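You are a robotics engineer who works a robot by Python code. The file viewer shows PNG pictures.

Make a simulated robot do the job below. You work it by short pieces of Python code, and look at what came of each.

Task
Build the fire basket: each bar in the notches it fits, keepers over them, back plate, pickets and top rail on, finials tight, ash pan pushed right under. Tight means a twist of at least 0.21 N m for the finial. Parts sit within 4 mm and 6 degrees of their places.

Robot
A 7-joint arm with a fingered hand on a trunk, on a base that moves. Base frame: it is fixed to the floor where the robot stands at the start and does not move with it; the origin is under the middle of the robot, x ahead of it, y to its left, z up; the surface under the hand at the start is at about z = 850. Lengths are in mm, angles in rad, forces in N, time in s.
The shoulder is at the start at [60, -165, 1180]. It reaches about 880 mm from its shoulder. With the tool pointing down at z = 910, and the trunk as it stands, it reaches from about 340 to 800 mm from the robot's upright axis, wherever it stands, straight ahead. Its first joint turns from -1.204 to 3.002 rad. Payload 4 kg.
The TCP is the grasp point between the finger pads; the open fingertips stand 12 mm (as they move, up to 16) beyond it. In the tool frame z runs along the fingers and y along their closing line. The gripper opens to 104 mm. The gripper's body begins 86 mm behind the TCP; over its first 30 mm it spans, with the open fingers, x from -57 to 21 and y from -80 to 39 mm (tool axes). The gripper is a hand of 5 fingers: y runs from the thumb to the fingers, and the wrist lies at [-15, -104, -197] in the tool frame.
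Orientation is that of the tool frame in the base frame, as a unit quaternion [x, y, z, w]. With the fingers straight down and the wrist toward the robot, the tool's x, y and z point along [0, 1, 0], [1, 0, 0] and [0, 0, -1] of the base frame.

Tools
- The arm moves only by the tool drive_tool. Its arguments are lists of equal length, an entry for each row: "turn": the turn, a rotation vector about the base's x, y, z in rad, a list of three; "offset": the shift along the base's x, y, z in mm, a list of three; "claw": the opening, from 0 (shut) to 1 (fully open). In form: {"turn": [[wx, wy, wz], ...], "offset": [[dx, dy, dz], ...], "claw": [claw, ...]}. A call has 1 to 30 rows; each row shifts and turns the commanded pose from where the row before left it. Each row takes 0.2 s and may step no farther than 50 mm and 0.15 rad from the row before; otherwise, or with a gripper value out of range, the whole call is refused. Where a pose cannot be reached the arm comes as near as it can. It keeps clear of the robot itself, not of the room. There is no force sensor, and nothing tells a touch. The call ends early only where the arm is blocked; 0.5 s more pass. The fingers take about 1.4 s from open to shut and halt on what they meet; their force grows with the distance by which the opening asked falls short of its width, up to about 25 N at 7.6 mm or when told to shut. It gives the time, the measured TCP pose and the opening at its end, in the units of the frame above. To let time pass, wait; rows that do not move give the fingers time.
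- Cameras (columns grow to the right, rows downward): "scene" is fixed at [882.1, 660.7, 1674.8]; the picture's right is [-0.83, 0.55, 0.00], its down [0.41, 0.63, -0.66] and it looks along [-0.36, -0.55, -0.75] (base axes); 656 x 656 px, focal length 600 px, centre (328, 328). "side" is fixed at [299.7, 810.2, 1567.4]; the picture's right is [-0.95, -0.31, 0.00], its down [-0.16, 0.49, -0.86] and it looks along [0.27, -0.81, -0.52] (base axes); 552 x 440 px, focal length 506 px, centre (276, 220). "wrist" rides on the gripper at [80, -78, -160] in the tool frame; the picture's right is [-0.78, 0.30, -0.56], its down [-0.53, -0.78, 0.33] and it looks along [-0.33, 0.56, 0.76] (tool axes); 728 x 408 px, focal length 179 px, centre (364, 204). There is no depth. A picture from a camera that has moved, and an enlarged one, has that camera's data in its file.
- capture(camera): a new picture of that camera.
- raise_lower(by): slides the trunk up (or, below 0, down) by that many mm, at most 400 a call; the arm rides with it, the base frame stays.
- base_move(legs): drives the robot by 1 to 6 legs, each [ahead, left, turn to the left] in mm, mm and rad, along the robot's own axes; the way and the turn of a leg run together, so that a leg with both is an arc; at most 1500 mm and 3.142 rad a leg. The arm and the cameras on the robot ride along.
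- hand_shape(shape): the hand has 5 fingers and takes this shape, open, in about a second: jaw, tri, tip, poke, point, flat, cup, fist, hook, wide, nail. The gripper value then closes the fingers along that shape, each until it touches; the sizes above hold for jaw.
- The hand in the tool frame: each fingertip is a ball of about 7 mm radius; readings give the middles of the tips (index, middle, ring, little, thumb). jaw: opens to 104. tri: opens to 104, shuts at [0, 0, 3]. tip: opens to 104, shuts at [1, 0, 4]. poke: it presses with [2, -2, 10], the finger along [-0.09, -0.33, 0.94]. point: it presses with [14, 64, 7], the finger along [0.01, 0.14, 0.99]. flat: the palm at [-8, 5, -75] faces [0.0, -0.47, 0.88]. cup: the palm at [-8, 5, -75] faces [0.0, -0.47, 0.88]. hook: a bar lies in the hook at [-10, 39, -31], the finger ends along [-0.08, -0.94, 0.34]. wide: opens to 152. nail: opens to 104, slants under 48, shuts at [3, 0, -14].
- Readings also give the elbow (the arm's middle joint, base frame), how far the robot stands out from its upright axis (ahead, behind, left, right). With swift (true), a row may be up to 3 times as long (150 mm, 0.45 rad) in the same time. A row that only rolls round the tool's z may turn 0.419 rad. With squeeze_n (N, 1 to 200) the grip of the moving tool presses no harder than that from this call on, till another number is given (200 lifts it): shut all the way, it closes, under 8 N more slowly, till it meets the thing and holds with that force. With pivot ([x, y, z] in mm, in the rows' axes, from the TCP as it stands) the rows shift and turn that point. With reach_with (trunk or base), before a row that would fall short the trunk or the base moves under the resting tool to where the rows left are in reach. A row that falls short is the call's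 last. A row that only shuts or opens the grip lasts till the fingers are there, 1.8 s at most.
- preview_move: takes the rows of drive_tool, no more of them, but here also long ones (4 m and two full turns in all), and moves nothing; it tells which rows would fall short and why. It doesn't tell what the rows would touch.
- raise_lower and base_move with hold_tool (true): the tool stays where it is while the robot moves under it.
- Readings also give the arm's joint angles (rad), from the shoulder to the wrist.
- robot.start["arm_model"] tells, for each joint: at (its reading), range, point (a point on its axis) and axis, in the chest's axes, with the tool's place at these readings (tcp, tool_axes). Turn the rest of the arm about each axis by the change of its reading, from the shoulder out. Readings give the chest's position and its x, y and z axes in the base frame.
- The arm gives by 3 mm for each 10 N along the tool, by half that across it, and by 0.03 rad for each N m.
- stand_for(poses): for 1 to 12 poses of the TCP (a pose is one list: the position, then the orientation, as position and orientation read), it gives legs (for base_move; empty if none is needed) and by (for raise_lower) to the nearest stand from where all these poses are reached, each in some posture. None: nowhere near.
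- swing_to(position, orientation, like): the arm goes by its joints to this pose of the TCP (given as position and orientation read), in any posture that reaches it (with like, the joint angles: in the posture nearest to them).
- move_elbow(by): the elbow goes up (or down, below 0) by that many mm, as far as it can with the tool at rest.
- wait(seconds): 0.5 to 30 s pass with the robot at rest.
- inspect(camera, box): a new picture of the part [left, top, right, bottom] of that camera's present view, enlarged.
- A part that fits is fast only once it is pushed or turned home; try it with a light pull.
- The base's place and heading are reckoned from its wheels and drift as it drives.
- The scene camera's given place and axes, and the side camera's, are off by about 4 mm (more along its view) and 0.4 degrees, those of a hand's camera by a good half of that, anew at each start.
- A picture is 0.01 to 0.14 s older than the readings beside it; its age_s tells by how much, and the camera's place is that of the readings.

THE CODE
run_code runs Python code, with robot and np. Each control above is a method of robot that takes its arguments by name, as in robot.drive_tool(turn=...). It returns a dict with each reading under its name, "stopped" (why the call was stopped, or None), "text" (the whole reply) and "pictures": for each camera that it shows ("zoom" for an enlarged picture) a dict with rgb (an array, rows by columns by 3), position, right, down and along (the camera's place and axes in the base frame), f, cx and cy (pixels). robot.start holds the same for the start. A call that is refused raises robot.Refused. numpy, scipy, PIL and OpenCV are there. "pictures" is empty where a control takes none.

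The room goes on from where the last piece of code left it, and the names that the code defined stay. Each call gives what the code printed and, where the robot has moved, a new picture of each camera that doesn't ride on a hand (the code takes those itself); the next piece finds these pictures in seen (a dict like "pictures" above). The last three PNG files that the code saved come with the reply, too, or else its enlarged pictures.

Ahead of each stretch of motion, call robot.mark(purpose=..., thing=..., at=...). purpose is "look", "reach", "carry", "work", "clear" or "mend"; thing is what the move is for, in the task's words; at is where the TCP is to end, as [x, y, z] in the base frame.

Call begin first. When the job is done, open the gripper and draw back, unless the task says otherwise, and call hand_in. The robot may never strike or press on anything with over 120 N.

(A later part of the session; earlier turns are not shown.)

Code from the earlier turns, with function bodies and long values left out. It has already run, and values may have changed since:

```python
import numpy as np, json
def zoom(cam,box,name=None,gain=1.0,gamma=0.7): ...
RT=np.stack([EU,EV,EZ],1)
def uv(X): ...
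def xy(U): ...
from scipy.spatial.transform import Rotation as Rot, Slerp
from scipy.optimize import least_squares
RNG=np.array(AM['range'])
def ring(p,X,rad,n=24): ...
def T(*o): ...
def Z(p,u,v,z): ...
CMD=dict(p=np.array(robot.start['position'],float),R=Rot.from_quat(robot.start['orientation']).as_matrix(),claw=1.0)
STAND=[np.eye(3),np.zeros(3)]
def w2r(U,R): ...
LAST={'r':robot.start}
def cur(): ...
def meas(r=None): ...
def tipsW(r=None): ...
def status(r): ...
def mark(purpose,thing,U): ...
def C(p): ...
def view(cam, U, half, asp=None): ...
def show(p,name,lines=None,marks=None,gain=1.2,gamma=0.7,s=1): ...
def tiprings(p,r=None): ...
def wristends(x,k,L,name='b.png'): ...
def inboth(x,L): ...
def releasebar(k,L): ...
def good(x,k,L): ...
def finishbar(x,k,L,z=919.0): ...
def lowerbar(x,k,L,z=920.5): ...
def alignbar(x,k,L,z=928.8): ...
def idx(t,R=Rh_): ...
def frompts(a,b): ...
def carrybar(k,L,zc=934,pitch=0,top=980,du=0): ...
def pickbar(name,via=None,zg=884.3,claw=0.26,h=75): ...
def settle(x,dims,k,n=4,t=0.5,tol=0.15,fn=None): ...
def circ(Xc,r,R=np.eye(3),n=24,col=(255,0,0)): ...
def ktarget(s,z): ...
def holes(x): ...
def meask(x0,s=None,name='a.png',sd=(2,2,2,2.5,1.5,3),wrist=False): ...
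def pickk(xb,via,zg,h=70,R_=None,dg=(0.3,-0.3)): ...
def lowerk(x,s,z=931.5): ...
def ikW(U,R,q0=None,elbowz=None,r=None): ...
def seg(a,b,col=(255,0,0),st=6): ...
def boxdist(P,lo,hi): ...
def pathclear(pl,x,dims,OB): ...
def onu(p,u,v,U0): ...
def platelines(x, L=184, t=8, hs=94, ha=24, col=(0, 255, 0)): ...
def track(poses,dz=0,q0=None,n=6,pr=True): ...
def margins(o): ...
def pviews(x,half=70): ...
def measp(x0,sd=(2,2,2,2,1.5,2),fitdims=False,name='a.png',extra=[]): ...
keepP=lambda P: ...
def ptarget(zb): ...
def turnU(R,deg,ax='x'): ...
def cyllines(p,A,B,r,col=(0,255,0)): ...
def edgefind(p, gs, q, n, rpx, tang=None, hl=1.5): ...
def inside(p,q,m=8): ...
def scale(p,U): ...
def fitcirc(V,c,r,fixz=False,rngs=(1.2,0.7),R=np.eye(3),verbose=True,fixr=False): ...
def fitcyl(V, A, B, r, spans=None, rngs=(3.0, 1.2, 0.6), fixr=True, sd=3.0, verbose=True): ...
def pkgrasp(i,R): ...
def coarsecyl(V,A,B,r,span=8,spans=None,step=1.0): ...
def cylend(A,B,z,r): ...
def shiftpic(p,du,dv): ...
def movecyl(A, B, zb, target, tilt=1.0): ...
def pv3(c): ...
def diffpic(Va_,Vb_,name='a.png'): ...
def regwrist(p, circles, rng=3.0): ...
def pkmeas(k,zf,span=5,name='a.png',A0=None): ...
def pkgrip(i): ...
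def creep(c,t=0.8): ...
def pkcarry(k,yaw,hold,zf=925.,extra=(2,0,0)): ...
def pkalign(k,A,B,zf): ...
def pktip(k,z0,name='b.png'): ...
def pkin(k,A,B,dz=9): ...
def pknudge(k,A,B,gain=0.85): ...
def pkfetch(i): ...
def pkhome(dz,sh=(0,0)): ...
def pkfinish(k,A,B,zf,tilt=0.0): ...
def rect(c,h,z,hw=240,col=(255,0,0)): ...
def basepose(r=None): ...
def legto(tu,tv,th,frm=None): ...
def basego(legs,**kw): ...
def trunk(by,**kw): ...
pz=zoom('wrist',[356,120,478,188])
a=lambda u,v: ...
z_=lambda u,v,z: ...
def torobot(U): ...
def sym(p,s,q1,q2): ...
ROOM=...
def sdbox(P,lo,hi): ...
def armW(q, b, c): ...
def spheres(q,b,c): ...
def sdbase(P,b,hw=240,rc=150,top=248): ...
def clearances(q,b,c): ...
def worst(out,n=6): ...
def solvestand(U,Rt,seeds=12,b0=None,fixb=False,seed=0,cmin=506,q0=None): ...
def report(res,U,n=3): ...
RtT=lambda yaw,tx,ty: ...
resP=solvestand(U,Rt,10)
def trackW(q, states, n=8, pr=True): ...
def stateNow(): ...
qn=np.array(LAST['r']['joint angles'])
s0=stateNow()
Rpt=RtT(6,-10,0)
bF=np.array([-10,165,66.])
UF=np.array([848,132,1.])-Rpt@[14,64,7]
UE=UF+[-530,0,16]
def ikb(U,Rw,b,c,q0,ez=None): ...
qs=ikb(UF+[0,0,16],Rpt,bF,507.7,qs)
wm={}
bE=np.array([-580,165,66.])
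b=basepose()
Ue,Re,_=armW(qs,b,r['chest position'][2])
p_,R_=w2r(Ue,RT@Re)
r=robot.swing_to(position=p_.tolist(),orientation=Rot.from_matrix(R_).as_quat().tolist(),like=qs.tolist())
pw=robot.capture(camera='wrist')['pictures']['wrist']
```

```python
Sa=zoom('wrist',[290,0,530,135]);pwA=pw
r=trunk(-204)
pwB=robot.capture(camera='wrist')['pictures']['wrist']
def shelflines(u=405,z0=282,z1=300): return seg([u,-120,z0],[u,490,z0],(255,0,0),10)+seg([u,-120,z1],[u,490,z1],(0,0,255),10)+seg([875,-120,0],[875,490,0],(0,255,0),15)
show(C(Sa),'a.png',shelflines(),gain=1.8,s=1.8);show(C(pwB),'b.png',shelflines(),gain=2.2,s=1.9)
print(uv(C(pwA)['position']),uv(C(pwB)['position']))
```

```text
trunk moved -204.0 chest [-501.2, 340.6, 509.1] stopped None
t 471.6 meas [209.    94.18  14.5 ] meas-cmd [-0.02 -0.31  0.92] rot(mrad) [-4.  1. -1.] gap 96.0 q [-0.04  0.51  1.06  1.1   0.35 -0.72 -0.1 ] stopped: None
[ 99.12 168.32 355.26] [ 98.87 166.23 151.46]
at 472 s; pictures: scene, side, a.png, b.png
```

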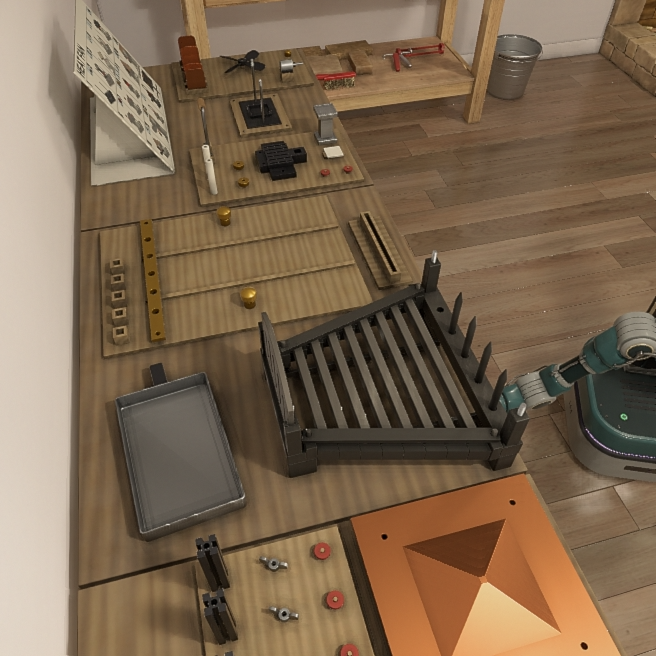

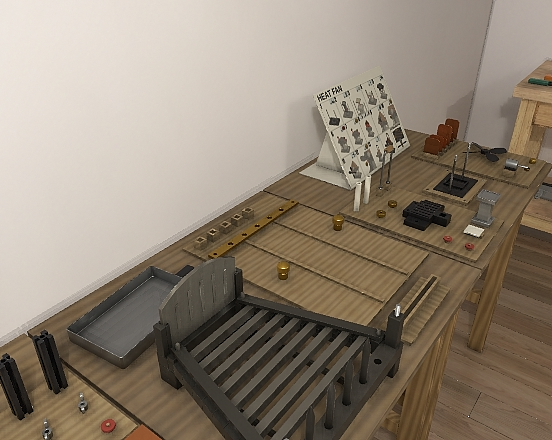

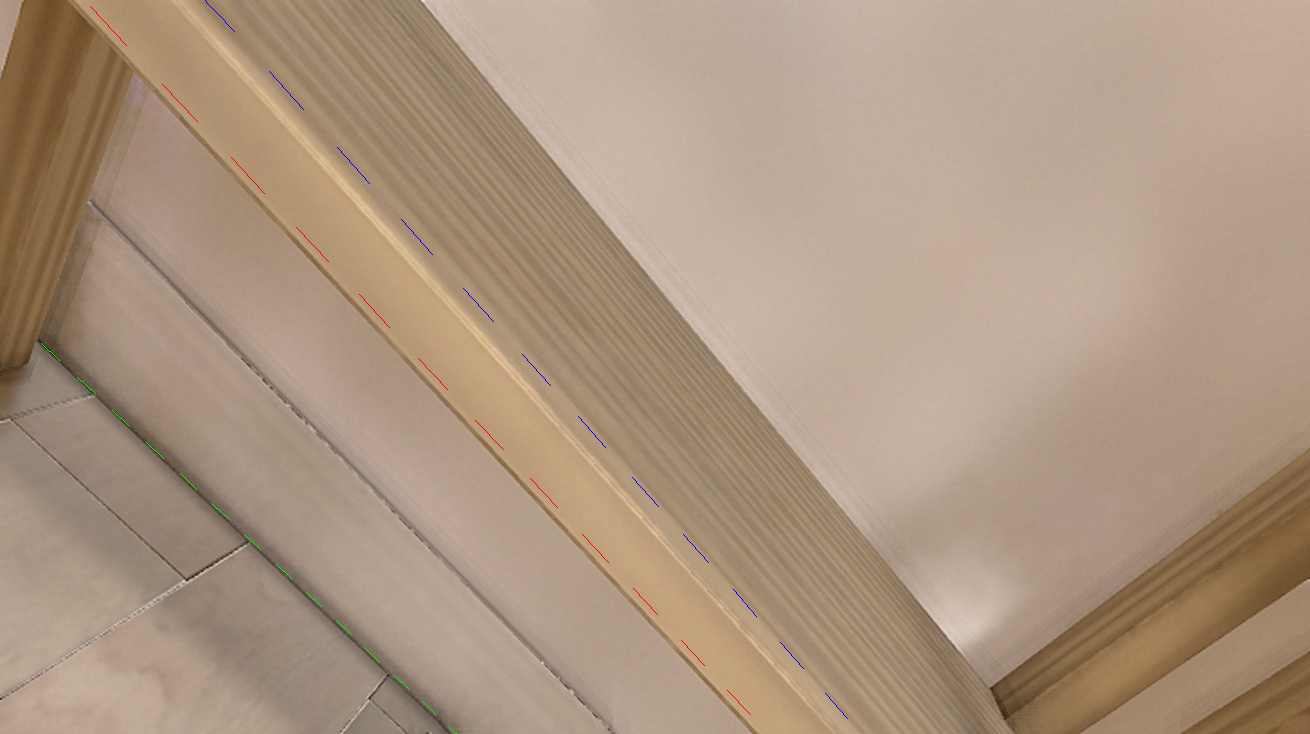

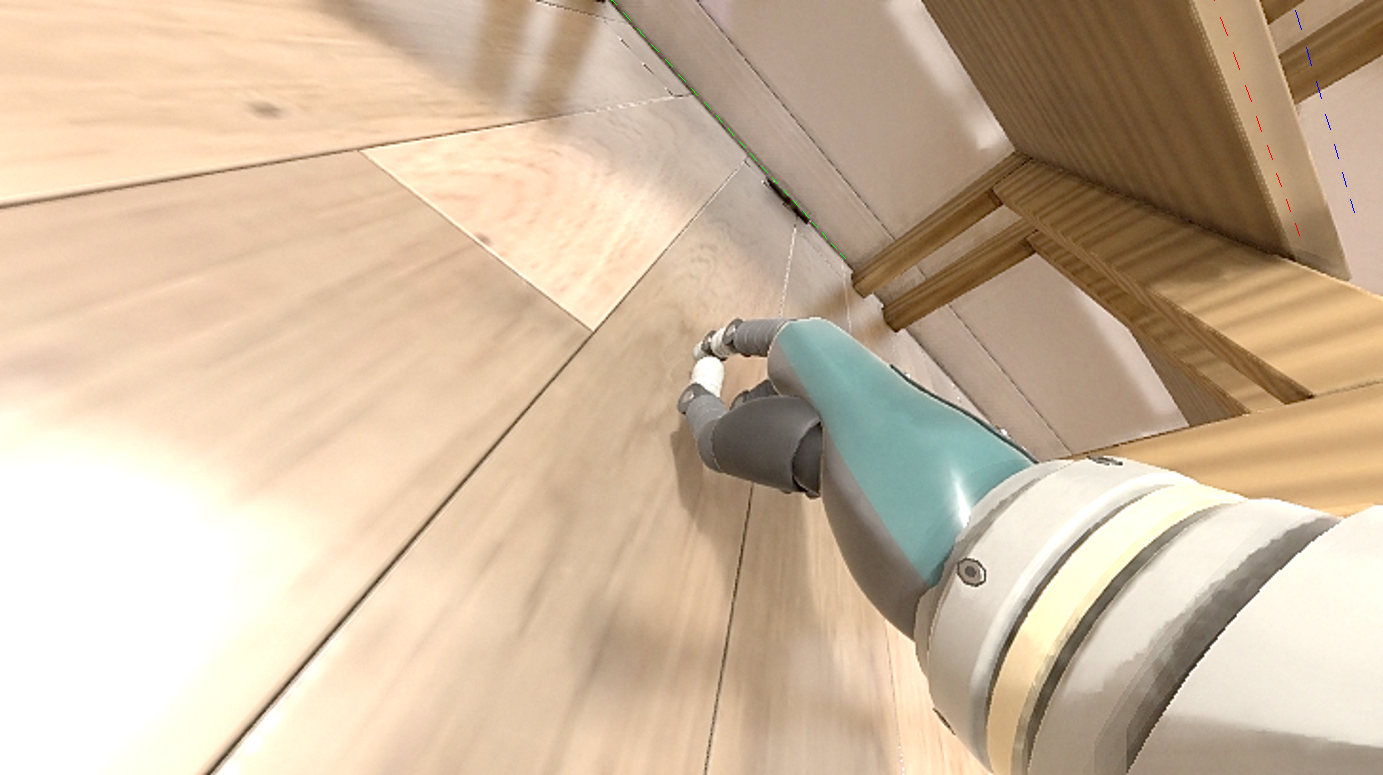

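```python
def edgeuz(obs):
    A_=[];b_=[]
    for p,u,v in obs:
        c=uv(C(p)['position']);X=Z(p,u,v,c[2]+100);d=X-c;n=np.array([-d[2],d[0]]);n/=np.linalg.norm(n);A_.append(n);b_.append(n@c[[0,2]])
    return np.linalg.lstsq(np.array(A_),np.array(b_),rcond=None)[0]
print('lower',edgeuz([(Sa,135/1.8,72/1.8),(Sa,752/1.8,731/1.8),(pwB,1192/1.9,5/1.9),(pwB,1292/1.9,258/1.9)]))
print('upper',edgeuz([(Sa,185/1.8,8/1.8),(Sa,845/1.8,728/1.8),(pwB,1260/1.9,5/1.9),(pwB,1349/1.9,277/1.9)]))
print('skirting top',onu(Sa,400/1.8,517/1.8,876))
r=LAST['r'];q=np.array(r['joint angles']);Sx,P,Rq=spheres(q,basepose(),r['chest position'][2])
ps=C(zoom('scene',[490,300,656,466]));L=[]
for k,(X,rad) in Sx.items():
    for x_ in X[::2]: L+=ring(ps,xy(x_),rad)
show(ps,'a.png',L,gain=1.5,s=1.5)
Pk=zoom('wrist',[355,70,477,138]);show(Pk,'b.png',gain=3,s=1.8)
print(armW(q,basepose(),r['chest position'][2])[2].round(0))
```

```text
lower [409.15 278.35]
upper [411.67 295.6 ]
skirting top [876.   227.68  89.73]
[[-475.  176.  509.]
 [-412.  146.  509.]
 [-368.  121.  421.]
 [-248.   66.  222.]
 [-146.   62.  200.]
 [  71.   65.  194.]
 [ 112.   68.  157.]]
at 472 s; pictures: a.png, b.png
```

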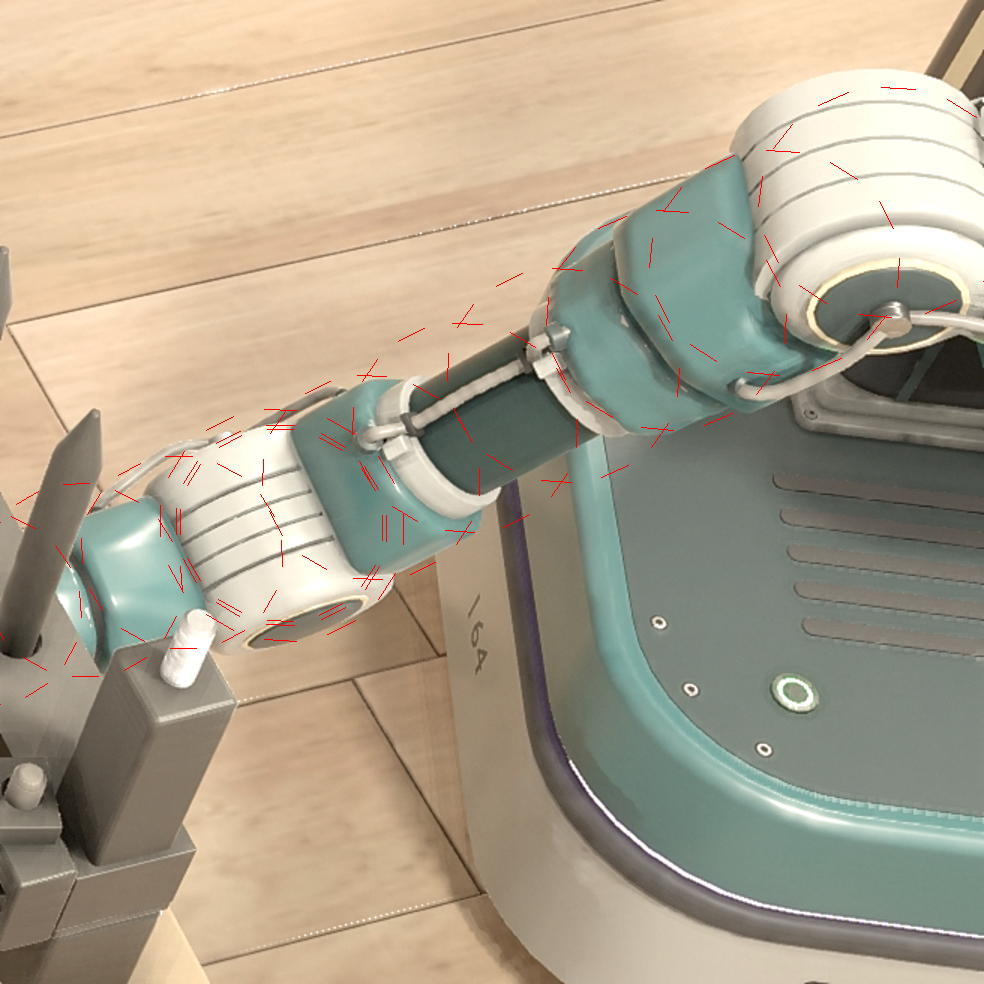

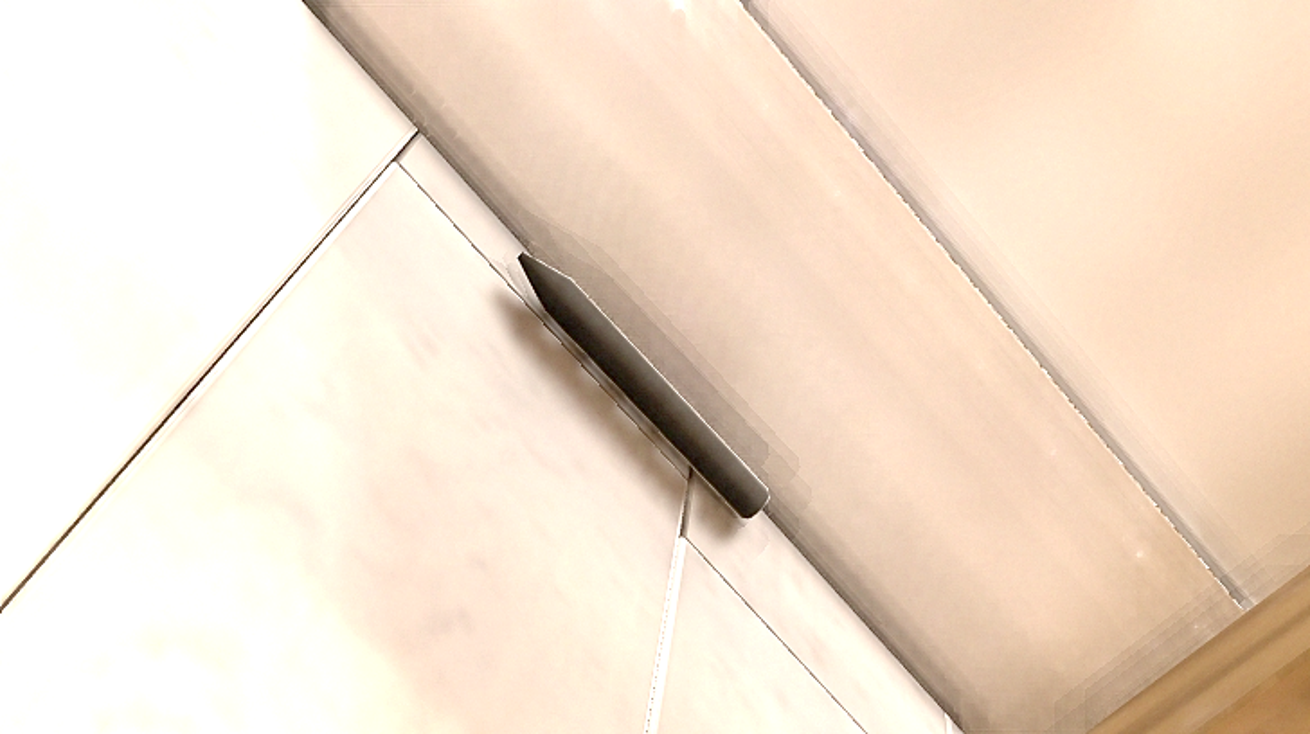

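```python
ROOM['shelf']=([407,-165,277],[840,533,298]);ROOM['skirt']=([875,-900,0],[1000,1300,92])
b=basepose();q=np.array(LAST['r']['joint angles']);print(worst(clearances(q,b+[570,19,0],509)[0]))
mark('mend','fallen picket',[780,112,5])
r=basego([legto(b[0]+480,b[1]+17,b[2])])
print(tipsW()[[0,4]])
pw=robot.capture(camera='wrist')['pictures']['wrist'];show(C(pw),'a.png',shelflines(409,278,296),gain=2.2,s=1.9)
Pk=view('wrist',[835,95,6],95);show(Pk,'b.png',gain=2.5,s=1.8)
```

```text
{'fore-shelf': 15, 'wrist-shelf': 21, 'upper-base': 26, 'elbow-shelf': 43, 'elbow-base': 49, 'upper-shelf': 51}
base [-100.91  172.77   64.84] stopped None
t 474.8 meas [693.33  96.48  14.2 ] meas-cmd [-0.09 -6.63  0.62] rot(mrad) [ -5.   1. -13.] gap 96.0 q [-0.04  0.51  1.06  1.1   0.35 -0.72 -0.11] stopped: None
[[753.3  113.75  24.93]
 [717.98 116.15  45.97]]
at 475 s; pictures: scene, side, a.png, b.png
```

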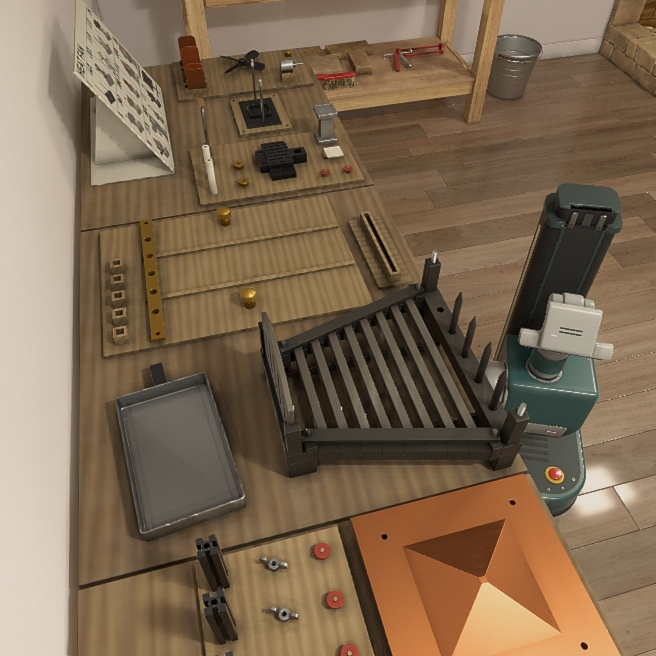

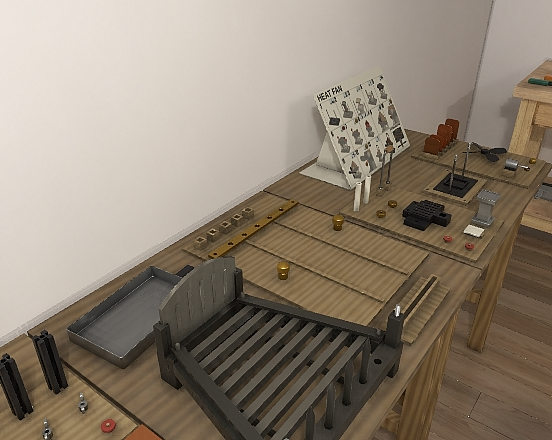

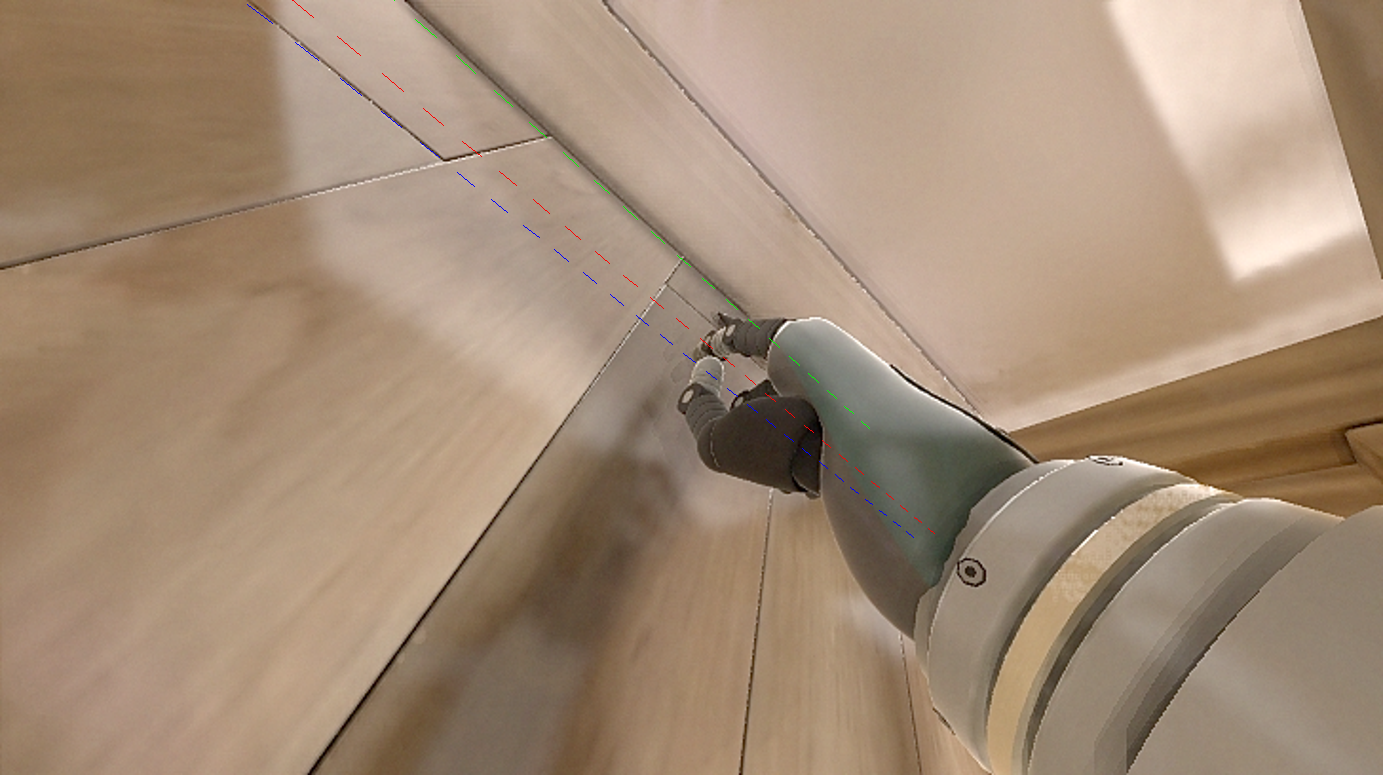

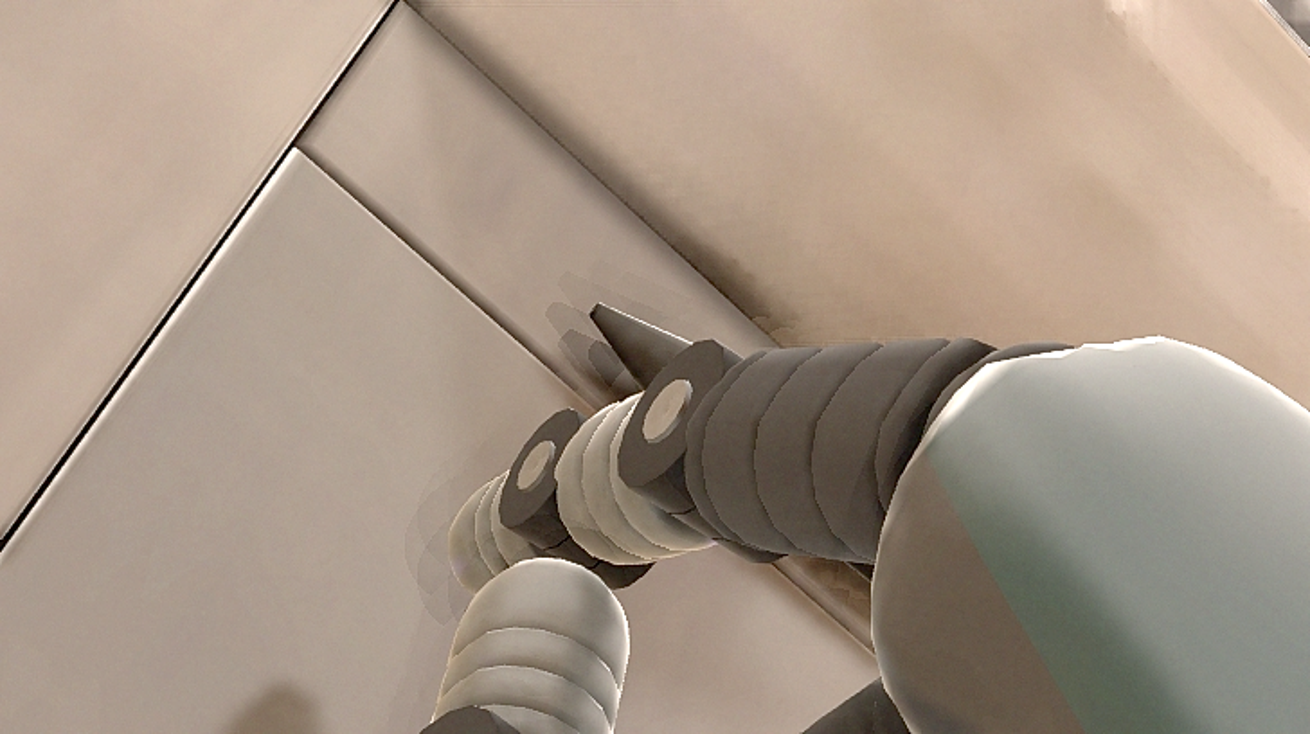

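```python
k=lambda u,v:(Pk,u/1.8,v/1.8)
print('point',Z(*k(596,310),6),'seam corner',Z(*k(297,148),0),'seam at skirting',Z(*k(404,1),0),Z(*k(700,272),0))
print('earlier views: seam corner',Z(pz,498/1.8,304/1.8,0),' point',Z(pz,581/1.8,360/1.8,6))
print('tri seam',T(k(297,148),(pz,498/1.8,304/1.8)),'tri point',T(k(596,310),(pz,581/1.8,360/1.8)))
print('cam',uv(Pk['position']),meas())
show(Pk,'b.png',tiprings(Pk)+cyllines(Pk,[835,119,6],[845.6,22,6],6),gain=2.5,s=1.8)
CMD['p'],CMD['R']=np.array(LAST['r']['position'],float),Rot.from_quat(LAST['r']['orientation']).as_matrix()
print(LAST['r']['text'])
```

```text
point [836.12 108.35   6.  ] seam corner [825.73 157.56   0.  ] seam at skirting [879.28 156.37   0.  ] [878.46  90.26   0.  ]
earlier views: seam corner [823.21 186.48   0.  ]  point [833.25 136.89   6.  ]
tri seam [ 990.12  148.33 -102.33] tri point [1725.51 -114.8  -515.84]
cam [584.1  171.57 153.16] (array([693.33,  96.48,  14.2 ]), array([[ 0.25,  0.95,  0.17],
       [ 0.97, -0.25, -0.05],
       [-0.01,  0.17, -0.98]]))
clock: 474.8
position: [688.0, -129.1, 14.2]
orientation: [0.787, 0.61, 0.051, 0.07]
finger_gap: 96.0
shape: point
fingertips: [[12.9, 62.0, -0.1], [-8.1, -7.9, -57.4], [-24.8, -10.0, -62.7], [-36.5, -10.4, -66.6], [17.7, 31.1, -26.9]]
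joint angles: [-0.045, 0.513, 1.061, 1.103, 0.354, -0.717, -0.106]
elbow: [250.1, -2.9, 222.4]
trunk travel left (down, up): [-4.0, 906.0]
robot x, y, heading: [-40.7, 195.9, 0.808]
stands out: [324.0, 240.0, 240.0, 808.0]
chest position: [-37.7, 196.0, 510.2]
chest axes: [[0.6952, 0.7188, -0.0006], [-0.7188, 0.6952, 0.0041], [0.0033, -0.0024, 1.0]]
at 475 s; pictures: b.png
```

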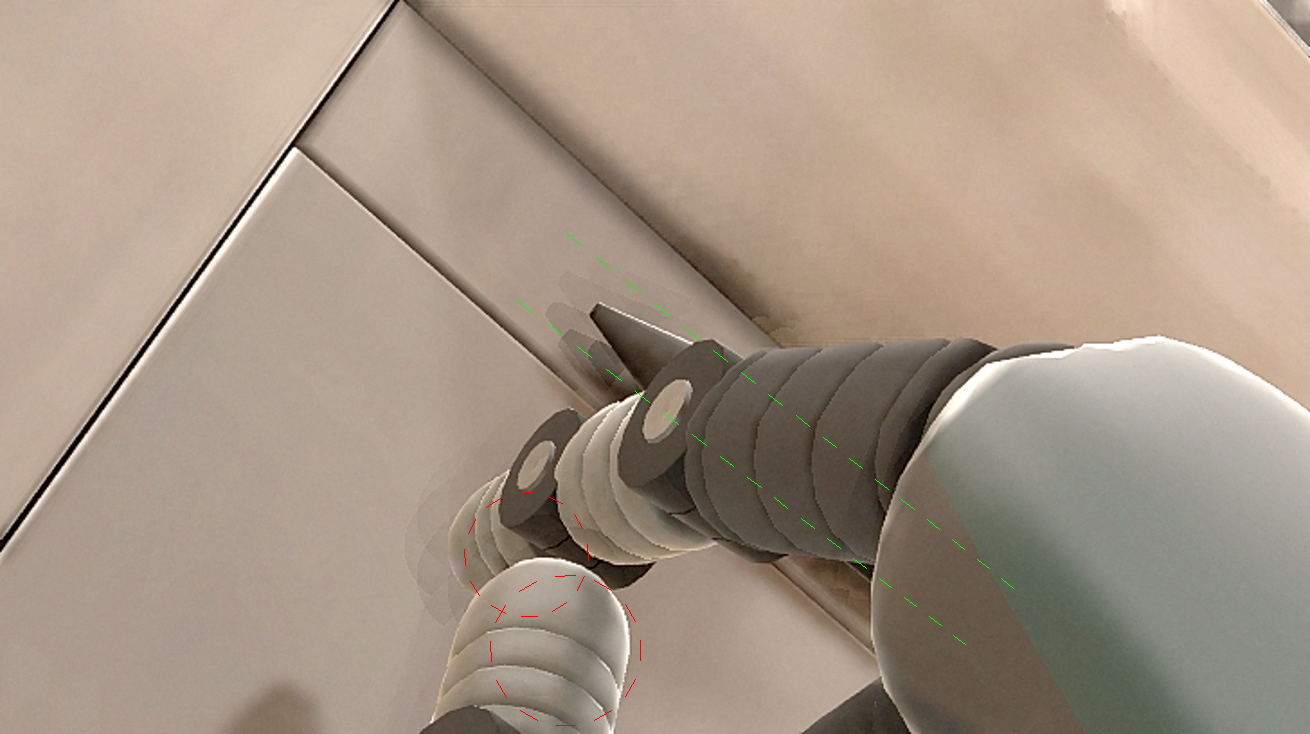

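```python
def shiftroom(d):
    for k_ in ROOM:
        if k_!='floor': ROOM[k_]=(list(np.array(ROOM[k_][0])+d),list(np.array(ROOM[k_][1])+d))
shiftroom(np.array([3,-29,0]))
FT=np.array([13.8,62.5,0.5])
def ftip(): U,R=meas();return U+RT.T@R@FT
b=basepose();d=np.array([851,104.5])-ftip()[:2];print(d,worst(clearances(np.array(LAST['r']['joint angles']),b+[d[0],d[1],0],509)[0]))
r=basego([legto(b[0]+d[0],b[1]+d[1],b[2])])
CMD['p'],CMD['R']=np.array(r['position'],float),Rot.from_quat(r['orientation']).as_matrix()
print('finger',ftip())
Pk=view('wrist',[838,95,10],60);show(Pk,'b.png',ring(Pk,xy(ftip()),7)+circ(np.array([836.1,108.4,6]),1)+circ(np.array([825.7,157.6,0]),1),gain=2.5,s=1.8)
pw=robot.capture(camera='wrist')['pictures']['wrist'];show(C(pw),'a.png',gain=2.2,s=1.9)
```

```text
[ 97.17 -10.19] {'fore-shelf': 15, 'wrist-shelf': 22, 'upper-base': 26, 'elbow-shelf': 36, 'upper-shelf': 44, 'hand-skirt': 47}
base [ -6.84 163.73  64.39] stopped None
t 476.3 meas [788.16  83.26  13.6 ] meas-cmd [ 1.4   2.18 -0.6 ] rot(mrad) [0. 0. 7.] gap 96.0 q [-0.04  0.51  1.06  1.1   0.35 -0.72 -0.11] stopped: None
finger [848.69 101.4   23.82]
at 476 s; pictures: scene, side, b.png, a.png
```

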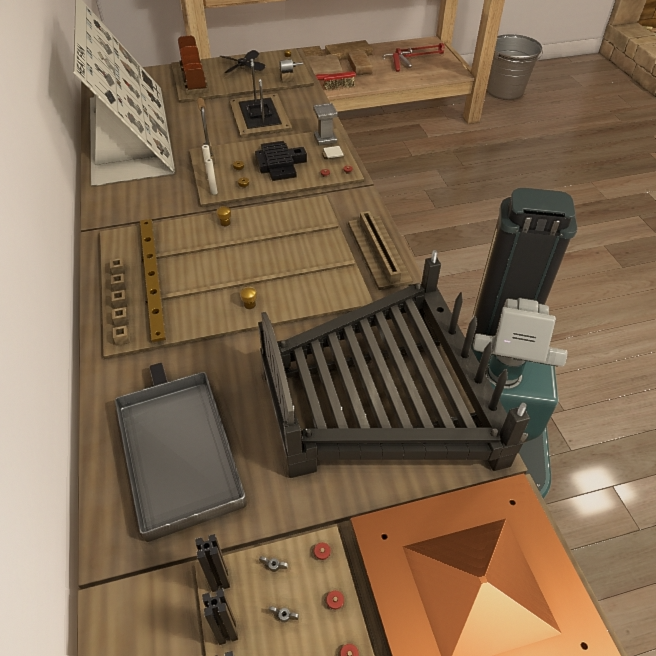

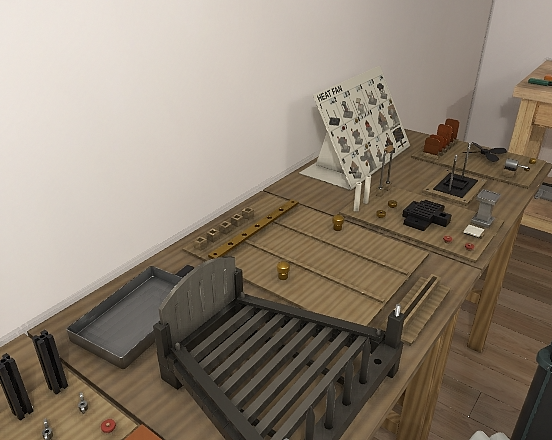

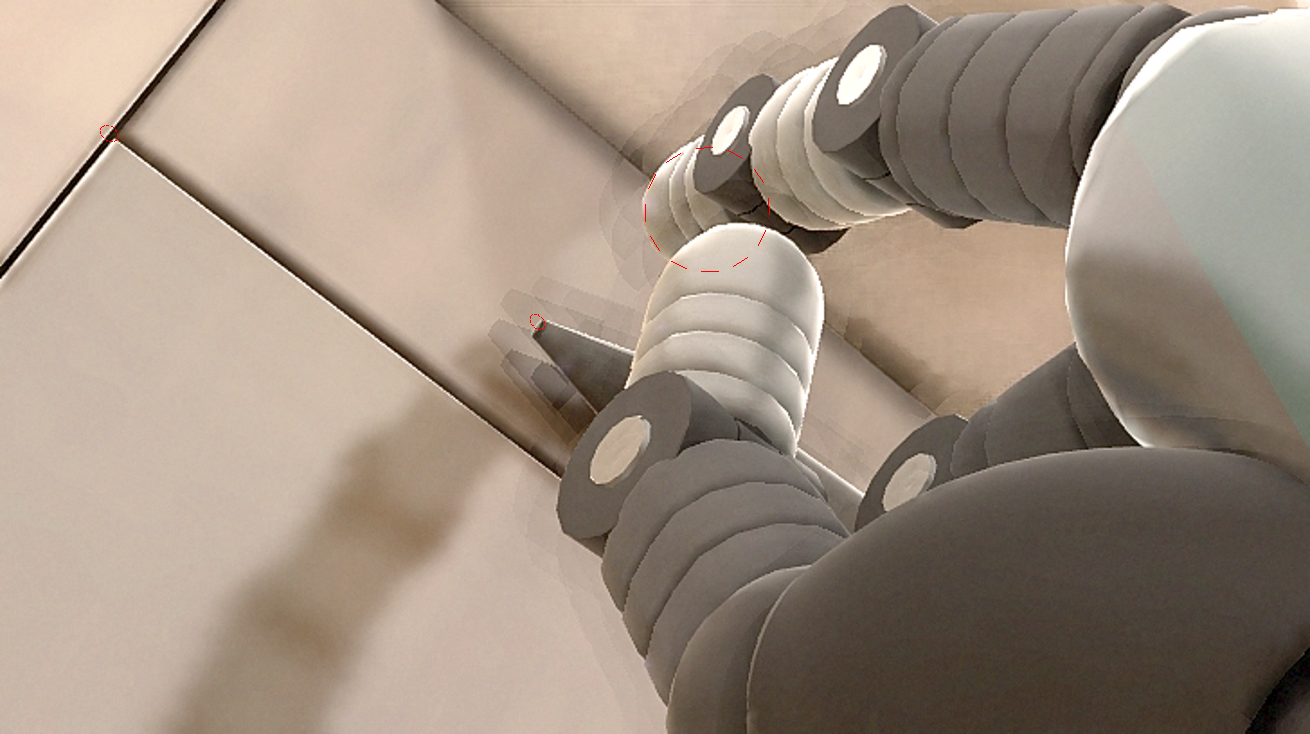

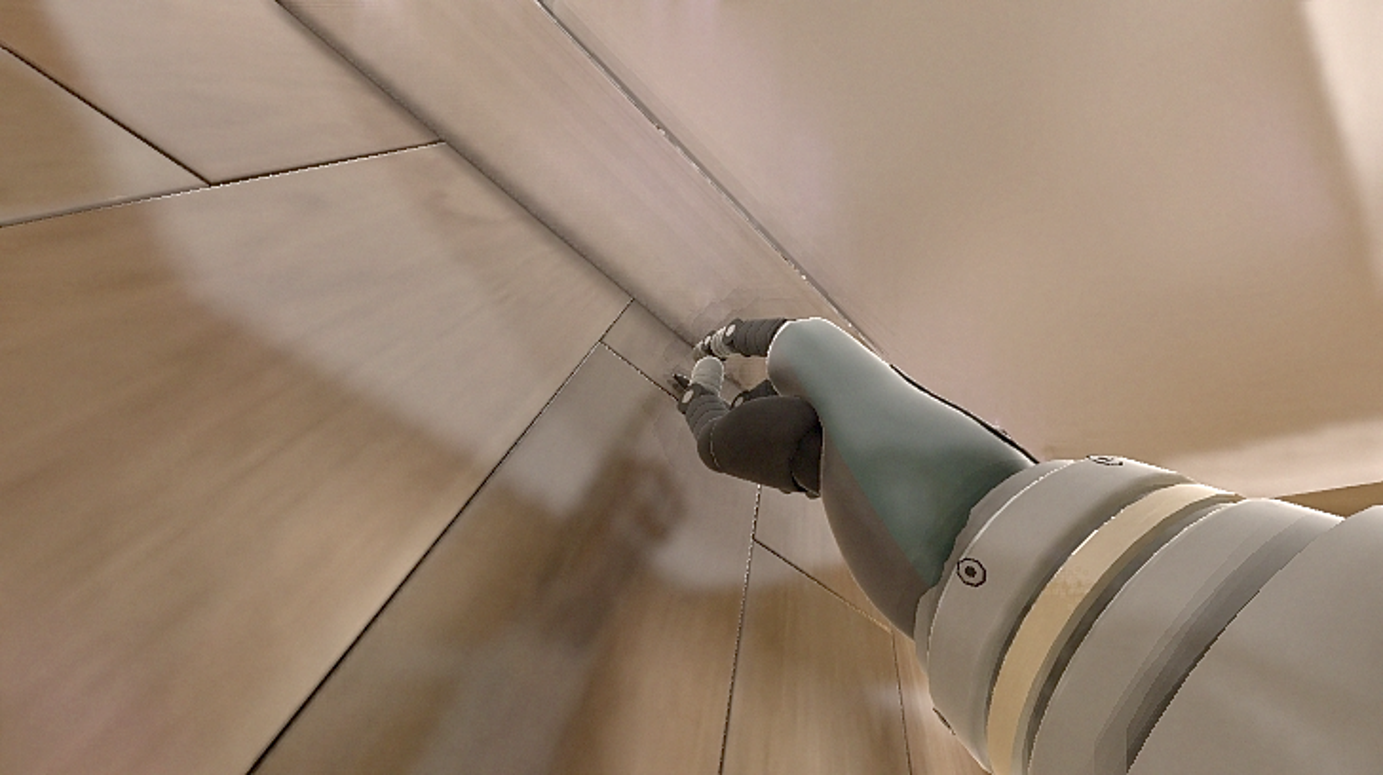

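```python
import inspect as _i
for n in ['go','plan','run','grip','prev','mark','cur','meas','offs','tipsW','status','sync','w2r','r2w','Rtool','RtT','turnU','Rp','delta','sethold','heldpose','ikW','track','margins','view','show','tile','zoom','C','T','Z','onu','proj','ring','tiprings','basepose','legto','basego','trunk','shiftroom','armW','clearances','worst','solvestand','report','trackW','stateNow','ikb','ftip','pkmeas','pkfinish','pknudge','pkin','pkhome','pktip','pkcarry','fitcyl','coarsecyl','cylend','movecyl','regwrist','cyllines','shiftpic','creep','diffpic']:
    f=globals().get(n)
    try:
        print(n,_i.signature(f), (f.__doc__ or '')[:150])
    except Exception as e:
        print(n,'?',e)
print(CMD)
print(STAND)
print(ROOM)
status()
```

```text
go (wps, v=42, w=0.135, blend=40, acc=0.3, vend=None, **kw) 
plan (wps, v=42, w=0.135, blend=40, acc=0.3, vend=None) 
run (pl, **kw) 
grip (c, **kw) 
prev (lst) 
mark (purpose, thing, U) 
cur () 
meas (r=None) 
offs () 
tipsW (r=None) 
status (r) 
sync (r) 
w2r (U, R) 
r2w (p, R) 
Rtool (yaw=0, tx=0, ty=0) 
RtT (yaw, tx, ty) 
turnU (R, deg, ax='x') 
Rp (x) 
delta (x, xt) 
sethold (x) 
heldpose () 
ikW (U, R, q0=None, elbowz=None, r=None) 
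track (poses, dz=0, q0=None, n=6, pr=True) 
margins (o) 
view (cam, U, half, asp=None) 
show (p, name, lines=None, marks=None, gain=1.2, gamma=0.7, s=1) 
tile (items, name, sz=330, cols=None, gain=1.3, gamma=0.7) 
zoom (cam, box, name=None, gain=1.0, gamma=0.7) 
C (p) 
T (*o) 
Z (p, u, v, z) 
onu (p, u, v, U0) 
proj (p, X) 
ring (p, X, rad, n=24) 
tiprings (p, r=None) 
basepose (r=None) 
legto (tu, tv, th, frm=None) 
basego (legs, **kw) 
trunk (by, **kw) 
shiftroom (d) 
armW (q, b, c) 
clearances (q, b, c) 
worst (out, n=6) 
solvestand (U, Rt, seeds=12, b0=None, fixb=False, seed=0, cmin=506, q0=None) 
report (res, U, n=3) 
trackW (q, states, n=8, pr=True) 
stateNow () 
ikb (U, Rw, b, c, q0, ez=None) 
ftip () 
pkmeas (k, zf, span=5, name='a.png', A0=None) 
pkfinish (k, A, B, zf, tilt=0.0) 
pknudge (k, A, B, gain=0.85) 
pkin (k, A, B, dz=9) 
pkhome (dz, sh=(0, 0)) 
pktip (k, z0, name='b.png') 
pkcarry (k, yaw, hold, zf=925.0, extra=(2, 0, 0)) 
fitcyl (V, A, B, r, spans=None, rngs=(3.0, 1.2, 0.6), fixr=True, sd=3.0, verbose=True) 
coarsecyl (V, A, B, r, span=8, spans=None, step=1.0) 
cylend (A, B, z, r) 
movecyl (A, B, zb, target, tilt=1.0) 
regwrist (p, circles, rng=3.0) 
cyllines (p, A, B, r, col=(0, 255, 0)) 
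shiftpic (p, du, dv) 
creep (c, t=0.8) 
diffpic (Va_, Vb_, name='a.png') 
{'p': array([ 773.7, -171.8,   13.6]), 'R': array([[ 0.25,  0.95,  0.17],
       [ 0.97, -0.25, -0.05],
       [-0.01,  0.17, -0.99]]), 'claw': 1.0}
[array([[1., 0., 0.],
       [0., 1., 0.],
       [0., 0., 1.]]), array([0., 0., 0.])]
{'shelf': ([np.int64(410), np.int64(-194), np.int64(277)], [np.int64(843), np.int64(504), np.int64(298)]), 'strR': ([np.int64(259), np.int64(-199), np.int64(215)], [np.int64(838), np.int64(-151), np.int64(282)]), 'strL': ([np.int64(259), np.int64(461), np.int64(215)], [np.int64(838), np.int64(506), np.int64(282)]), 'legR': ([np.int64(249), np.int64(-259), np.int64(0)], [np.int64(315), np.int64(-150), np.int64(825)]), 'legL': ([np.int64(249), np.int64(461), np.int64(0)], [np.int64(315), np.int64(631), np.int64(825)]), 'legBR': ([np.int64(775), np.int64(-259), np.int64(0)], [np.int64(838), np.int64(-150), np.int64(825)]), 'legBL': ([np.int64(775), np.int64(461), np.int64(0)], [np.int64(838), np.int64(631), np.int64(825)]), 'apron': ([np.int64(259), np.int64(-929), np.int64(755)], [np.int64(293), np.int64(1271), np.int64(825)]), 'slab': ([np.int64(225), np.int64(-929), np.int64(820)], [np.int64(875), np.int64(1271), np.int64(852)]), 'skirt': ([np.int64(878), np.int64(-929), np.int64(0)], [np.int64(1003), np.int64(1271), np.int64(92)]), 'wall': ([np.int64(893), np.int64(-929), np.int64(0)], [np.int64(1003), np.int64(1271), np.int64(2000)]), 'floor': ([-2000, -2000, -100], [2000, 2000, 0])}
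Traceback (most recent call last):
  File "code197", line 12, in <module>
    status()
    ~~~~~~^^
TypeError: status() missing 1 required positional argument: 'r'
at 476 s; pictures: none, as the robot has not moved
```

```python
import linecache
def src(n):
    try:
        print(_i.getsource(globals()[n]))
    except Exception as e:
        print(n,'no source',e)
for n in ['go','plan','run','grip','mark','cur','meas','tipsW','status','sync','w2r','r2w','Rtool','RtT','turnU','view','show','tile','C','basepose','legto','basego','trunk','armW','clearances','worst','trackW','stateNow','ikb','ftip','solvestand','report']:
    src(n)
```

```text
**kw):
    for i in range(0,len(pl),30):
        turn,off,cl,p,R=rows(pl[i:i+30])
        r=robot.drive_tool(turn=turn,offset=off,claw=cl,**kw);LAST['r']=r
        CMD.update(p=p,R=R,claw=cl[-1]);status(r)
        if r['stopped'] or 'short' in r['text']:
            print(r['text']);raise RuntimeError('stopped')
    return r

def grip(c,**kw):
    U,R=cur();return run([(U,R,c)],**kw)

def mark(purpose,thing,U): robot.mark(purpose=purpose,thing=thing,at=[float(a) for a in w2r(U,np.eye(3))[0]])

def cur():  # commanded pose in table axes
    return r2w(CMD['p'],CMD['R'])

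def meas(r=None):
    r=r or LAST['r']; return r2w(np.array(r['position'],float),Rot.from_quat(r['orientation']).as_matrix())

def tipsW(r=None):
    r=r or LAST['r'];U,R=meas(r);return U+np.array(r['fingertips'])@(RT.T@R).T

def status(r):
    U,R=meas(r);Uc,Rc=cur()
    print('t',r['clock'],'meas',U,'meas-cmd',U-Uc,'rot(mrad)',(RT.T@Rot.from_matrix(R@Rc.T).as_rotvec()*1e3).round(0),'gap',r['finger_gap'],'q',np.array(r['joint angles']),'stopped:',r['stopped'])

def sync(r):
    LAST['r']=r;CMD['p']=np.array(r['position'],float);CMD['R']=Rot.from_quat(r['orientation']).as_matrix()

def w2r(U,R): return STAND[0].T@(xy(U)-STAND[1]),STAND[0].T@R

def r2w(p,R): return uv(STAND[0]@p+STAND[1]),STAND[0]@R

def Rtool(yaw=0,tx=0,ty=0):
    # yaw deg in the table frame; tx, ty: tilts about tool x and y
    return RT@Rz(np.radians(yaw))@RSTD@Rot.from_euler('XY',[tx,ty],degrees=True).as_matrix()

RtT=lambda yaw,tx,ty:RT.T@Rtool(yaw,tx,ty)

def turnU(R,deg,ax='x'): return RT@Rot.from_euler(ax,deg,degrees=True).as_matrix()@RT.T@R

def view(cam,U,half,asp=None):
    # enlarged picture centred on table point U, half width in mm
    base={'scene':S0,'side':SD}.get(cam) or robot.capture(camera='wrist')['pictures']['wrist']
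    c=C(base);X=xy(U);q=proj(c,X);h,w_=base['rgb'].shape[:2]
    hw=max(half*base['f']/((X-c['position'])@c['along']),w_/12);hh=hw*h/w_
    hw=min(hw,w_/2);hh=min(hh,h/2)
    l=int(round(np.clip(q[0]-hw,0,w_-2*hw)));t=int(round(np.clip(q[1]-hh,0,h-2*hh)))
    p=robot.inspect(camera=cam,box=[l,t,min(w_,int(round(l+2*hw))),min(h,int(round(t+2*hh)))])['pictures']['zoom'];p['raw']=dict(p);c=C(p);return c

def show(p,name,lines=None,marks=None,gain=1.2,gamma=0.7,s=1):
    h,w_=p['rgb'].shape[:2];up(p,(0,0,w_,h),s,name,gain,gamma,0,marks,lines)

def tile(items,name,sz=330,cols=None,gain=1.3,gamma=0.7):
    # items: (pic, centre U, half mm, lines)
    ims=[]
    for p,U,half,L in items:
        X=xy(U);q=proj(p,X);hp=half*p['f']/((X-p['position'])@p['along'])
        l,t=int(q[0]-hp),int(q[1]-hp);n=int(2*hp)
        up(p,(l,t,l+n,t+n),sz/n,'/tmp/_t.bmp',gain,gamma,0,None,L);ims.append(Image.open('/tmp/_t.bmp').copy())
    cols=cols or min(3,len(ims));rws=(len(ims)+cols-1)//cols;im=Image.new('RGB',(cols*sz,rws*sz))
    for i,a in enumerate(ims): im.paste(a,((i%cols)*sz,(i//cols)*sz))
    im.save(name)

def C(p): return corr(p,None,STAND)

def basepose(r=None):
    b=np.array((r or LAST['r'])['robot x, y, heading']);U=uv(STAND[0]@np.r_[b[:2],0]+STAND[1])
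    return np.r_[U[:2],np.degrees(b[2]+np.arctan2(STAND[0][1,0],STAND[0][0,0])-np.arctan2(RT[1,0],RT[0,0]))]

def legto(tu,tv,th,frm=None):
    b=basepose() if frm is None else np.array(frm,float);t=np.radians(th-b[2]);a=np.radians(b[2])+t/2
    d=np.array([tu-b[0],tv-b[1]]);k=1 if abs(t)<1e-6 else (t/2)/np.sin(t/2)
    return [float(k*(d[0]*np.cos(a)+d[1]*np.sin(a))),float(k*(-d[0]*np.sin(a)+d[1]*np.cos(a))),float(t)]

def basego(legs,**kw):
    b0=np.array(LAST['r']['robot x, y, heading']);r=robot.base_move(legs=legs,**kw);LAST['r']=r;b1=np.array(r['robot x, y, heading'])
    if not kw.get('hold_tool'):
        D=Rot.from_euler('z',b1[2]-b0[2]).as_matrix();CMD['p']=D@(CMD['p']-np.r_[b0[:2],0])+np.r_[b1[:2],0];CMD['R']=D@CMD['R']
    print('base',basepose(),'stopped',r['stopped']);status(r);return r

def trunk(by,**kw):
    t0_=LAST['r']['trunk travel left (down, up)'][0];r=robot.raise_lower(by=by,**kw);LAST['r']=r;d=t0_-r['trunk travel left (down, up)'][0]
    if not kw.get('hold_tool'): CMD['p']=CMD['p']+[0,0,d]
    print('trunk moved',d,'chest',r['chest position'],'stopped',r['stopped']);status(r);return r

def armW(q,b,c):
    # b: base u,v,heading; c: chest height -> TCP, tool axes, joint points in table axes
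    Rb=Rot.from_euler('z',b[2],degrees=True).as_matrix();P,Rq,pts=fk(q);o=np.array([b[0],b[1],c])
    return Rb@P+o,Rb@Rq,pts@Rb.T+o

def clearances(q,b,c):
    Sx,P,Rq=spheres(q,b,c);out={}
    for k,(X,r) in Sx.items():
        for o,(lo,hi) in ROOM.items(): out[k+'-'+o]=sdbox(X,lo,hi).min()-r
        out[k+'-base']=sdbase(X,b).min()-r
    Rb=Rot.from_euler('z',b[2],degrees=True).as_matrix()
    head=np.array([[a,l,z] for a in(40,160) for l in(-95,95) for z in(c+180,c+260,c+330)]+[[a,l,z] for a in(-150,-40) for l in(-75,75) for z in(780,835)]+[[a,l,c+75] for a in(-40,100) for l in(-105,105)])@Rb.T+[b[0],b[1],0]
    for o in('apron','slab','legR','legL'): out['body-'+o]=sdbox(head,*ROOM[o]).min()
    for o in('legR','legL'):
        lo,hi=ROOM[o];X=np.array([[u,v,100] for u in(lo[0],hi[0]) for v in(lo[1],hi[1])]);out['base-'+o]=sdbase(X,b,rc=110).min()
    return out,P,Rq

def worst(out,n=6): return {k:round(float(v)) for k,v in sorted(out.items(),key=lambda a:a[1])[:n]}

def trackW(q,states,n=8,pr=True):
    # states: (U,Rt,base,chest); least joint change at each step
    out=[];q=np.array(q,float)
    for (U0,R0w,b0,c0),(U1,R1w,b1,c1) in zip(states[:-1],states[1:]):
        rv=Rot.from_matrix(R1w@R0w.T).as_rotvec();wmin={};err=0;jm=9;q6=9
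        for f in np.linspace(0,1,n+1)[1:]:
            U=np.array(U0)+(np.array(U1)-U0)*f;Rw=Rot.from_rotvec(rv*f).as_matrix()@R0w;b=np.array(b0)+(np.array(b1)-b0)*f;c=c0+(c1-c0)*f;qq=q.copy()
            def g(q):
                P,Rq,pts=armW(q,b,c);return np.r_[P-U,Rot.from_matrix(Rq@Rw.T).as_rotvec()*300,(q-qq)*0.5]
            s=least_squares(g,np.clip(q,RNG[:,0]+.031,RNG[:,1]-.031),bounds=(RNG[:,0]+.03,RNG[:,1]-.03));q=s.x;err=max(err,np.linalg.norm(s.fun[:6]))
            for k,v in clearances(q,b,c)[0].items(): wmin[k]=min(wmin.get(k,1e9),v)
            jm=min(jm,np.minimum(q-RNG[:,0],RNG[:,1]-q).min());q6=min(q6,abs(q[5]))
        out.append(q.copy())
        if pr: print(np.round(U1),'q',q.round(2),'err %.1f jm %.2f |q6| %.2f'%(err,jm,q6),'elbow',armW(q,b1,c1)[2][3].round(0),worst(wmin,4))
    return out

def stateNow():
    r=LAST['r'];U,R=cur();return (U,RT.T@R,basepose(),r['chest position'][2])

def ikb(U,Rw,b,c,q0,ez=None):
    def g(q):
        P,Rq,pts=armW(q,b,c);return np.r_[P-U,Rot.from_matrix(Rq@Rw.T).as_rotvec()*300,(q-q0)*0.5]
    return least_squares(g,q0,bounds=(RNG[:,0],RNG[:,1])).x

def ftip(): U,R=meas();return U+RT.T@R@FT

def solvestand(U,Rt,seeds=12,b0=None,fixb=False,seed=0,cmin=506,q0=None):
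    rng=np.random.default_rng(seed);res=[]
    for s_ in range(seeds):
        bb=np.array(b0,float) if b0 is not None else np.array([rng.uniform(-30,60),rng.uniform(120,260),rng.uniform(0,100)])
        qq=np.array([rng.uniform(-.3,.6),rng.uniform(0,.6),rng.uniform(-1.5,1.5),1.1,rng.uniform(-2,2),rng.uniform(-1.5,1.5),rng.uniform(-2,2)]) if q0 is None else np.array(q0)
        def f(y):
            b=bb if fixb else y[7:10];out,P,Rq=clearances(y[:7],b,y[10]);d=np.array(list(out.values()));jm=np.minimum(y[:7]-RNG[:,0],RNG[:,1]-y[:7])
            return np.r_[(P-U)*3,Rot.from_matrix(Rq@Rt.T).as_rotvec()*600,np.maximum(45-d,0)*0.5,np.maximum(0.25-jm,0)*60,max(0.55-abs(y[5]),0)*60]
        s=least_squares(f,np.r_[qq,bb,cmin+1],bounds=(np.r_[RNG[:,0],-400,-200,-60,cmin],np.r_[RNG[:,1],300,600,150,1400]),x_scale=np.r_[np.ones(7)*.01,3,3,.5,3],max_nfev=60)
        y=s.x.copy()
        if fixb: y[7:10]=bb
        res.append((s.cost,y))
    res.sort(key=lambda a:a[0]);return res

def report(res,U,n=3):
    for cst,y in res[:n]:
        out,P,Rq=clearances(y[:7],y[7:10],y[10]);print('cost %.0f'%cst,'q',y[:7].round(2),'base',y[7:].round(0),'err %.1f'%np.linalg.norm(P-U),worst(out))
at 476 s; pictures: none, as the robot has not moved
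```

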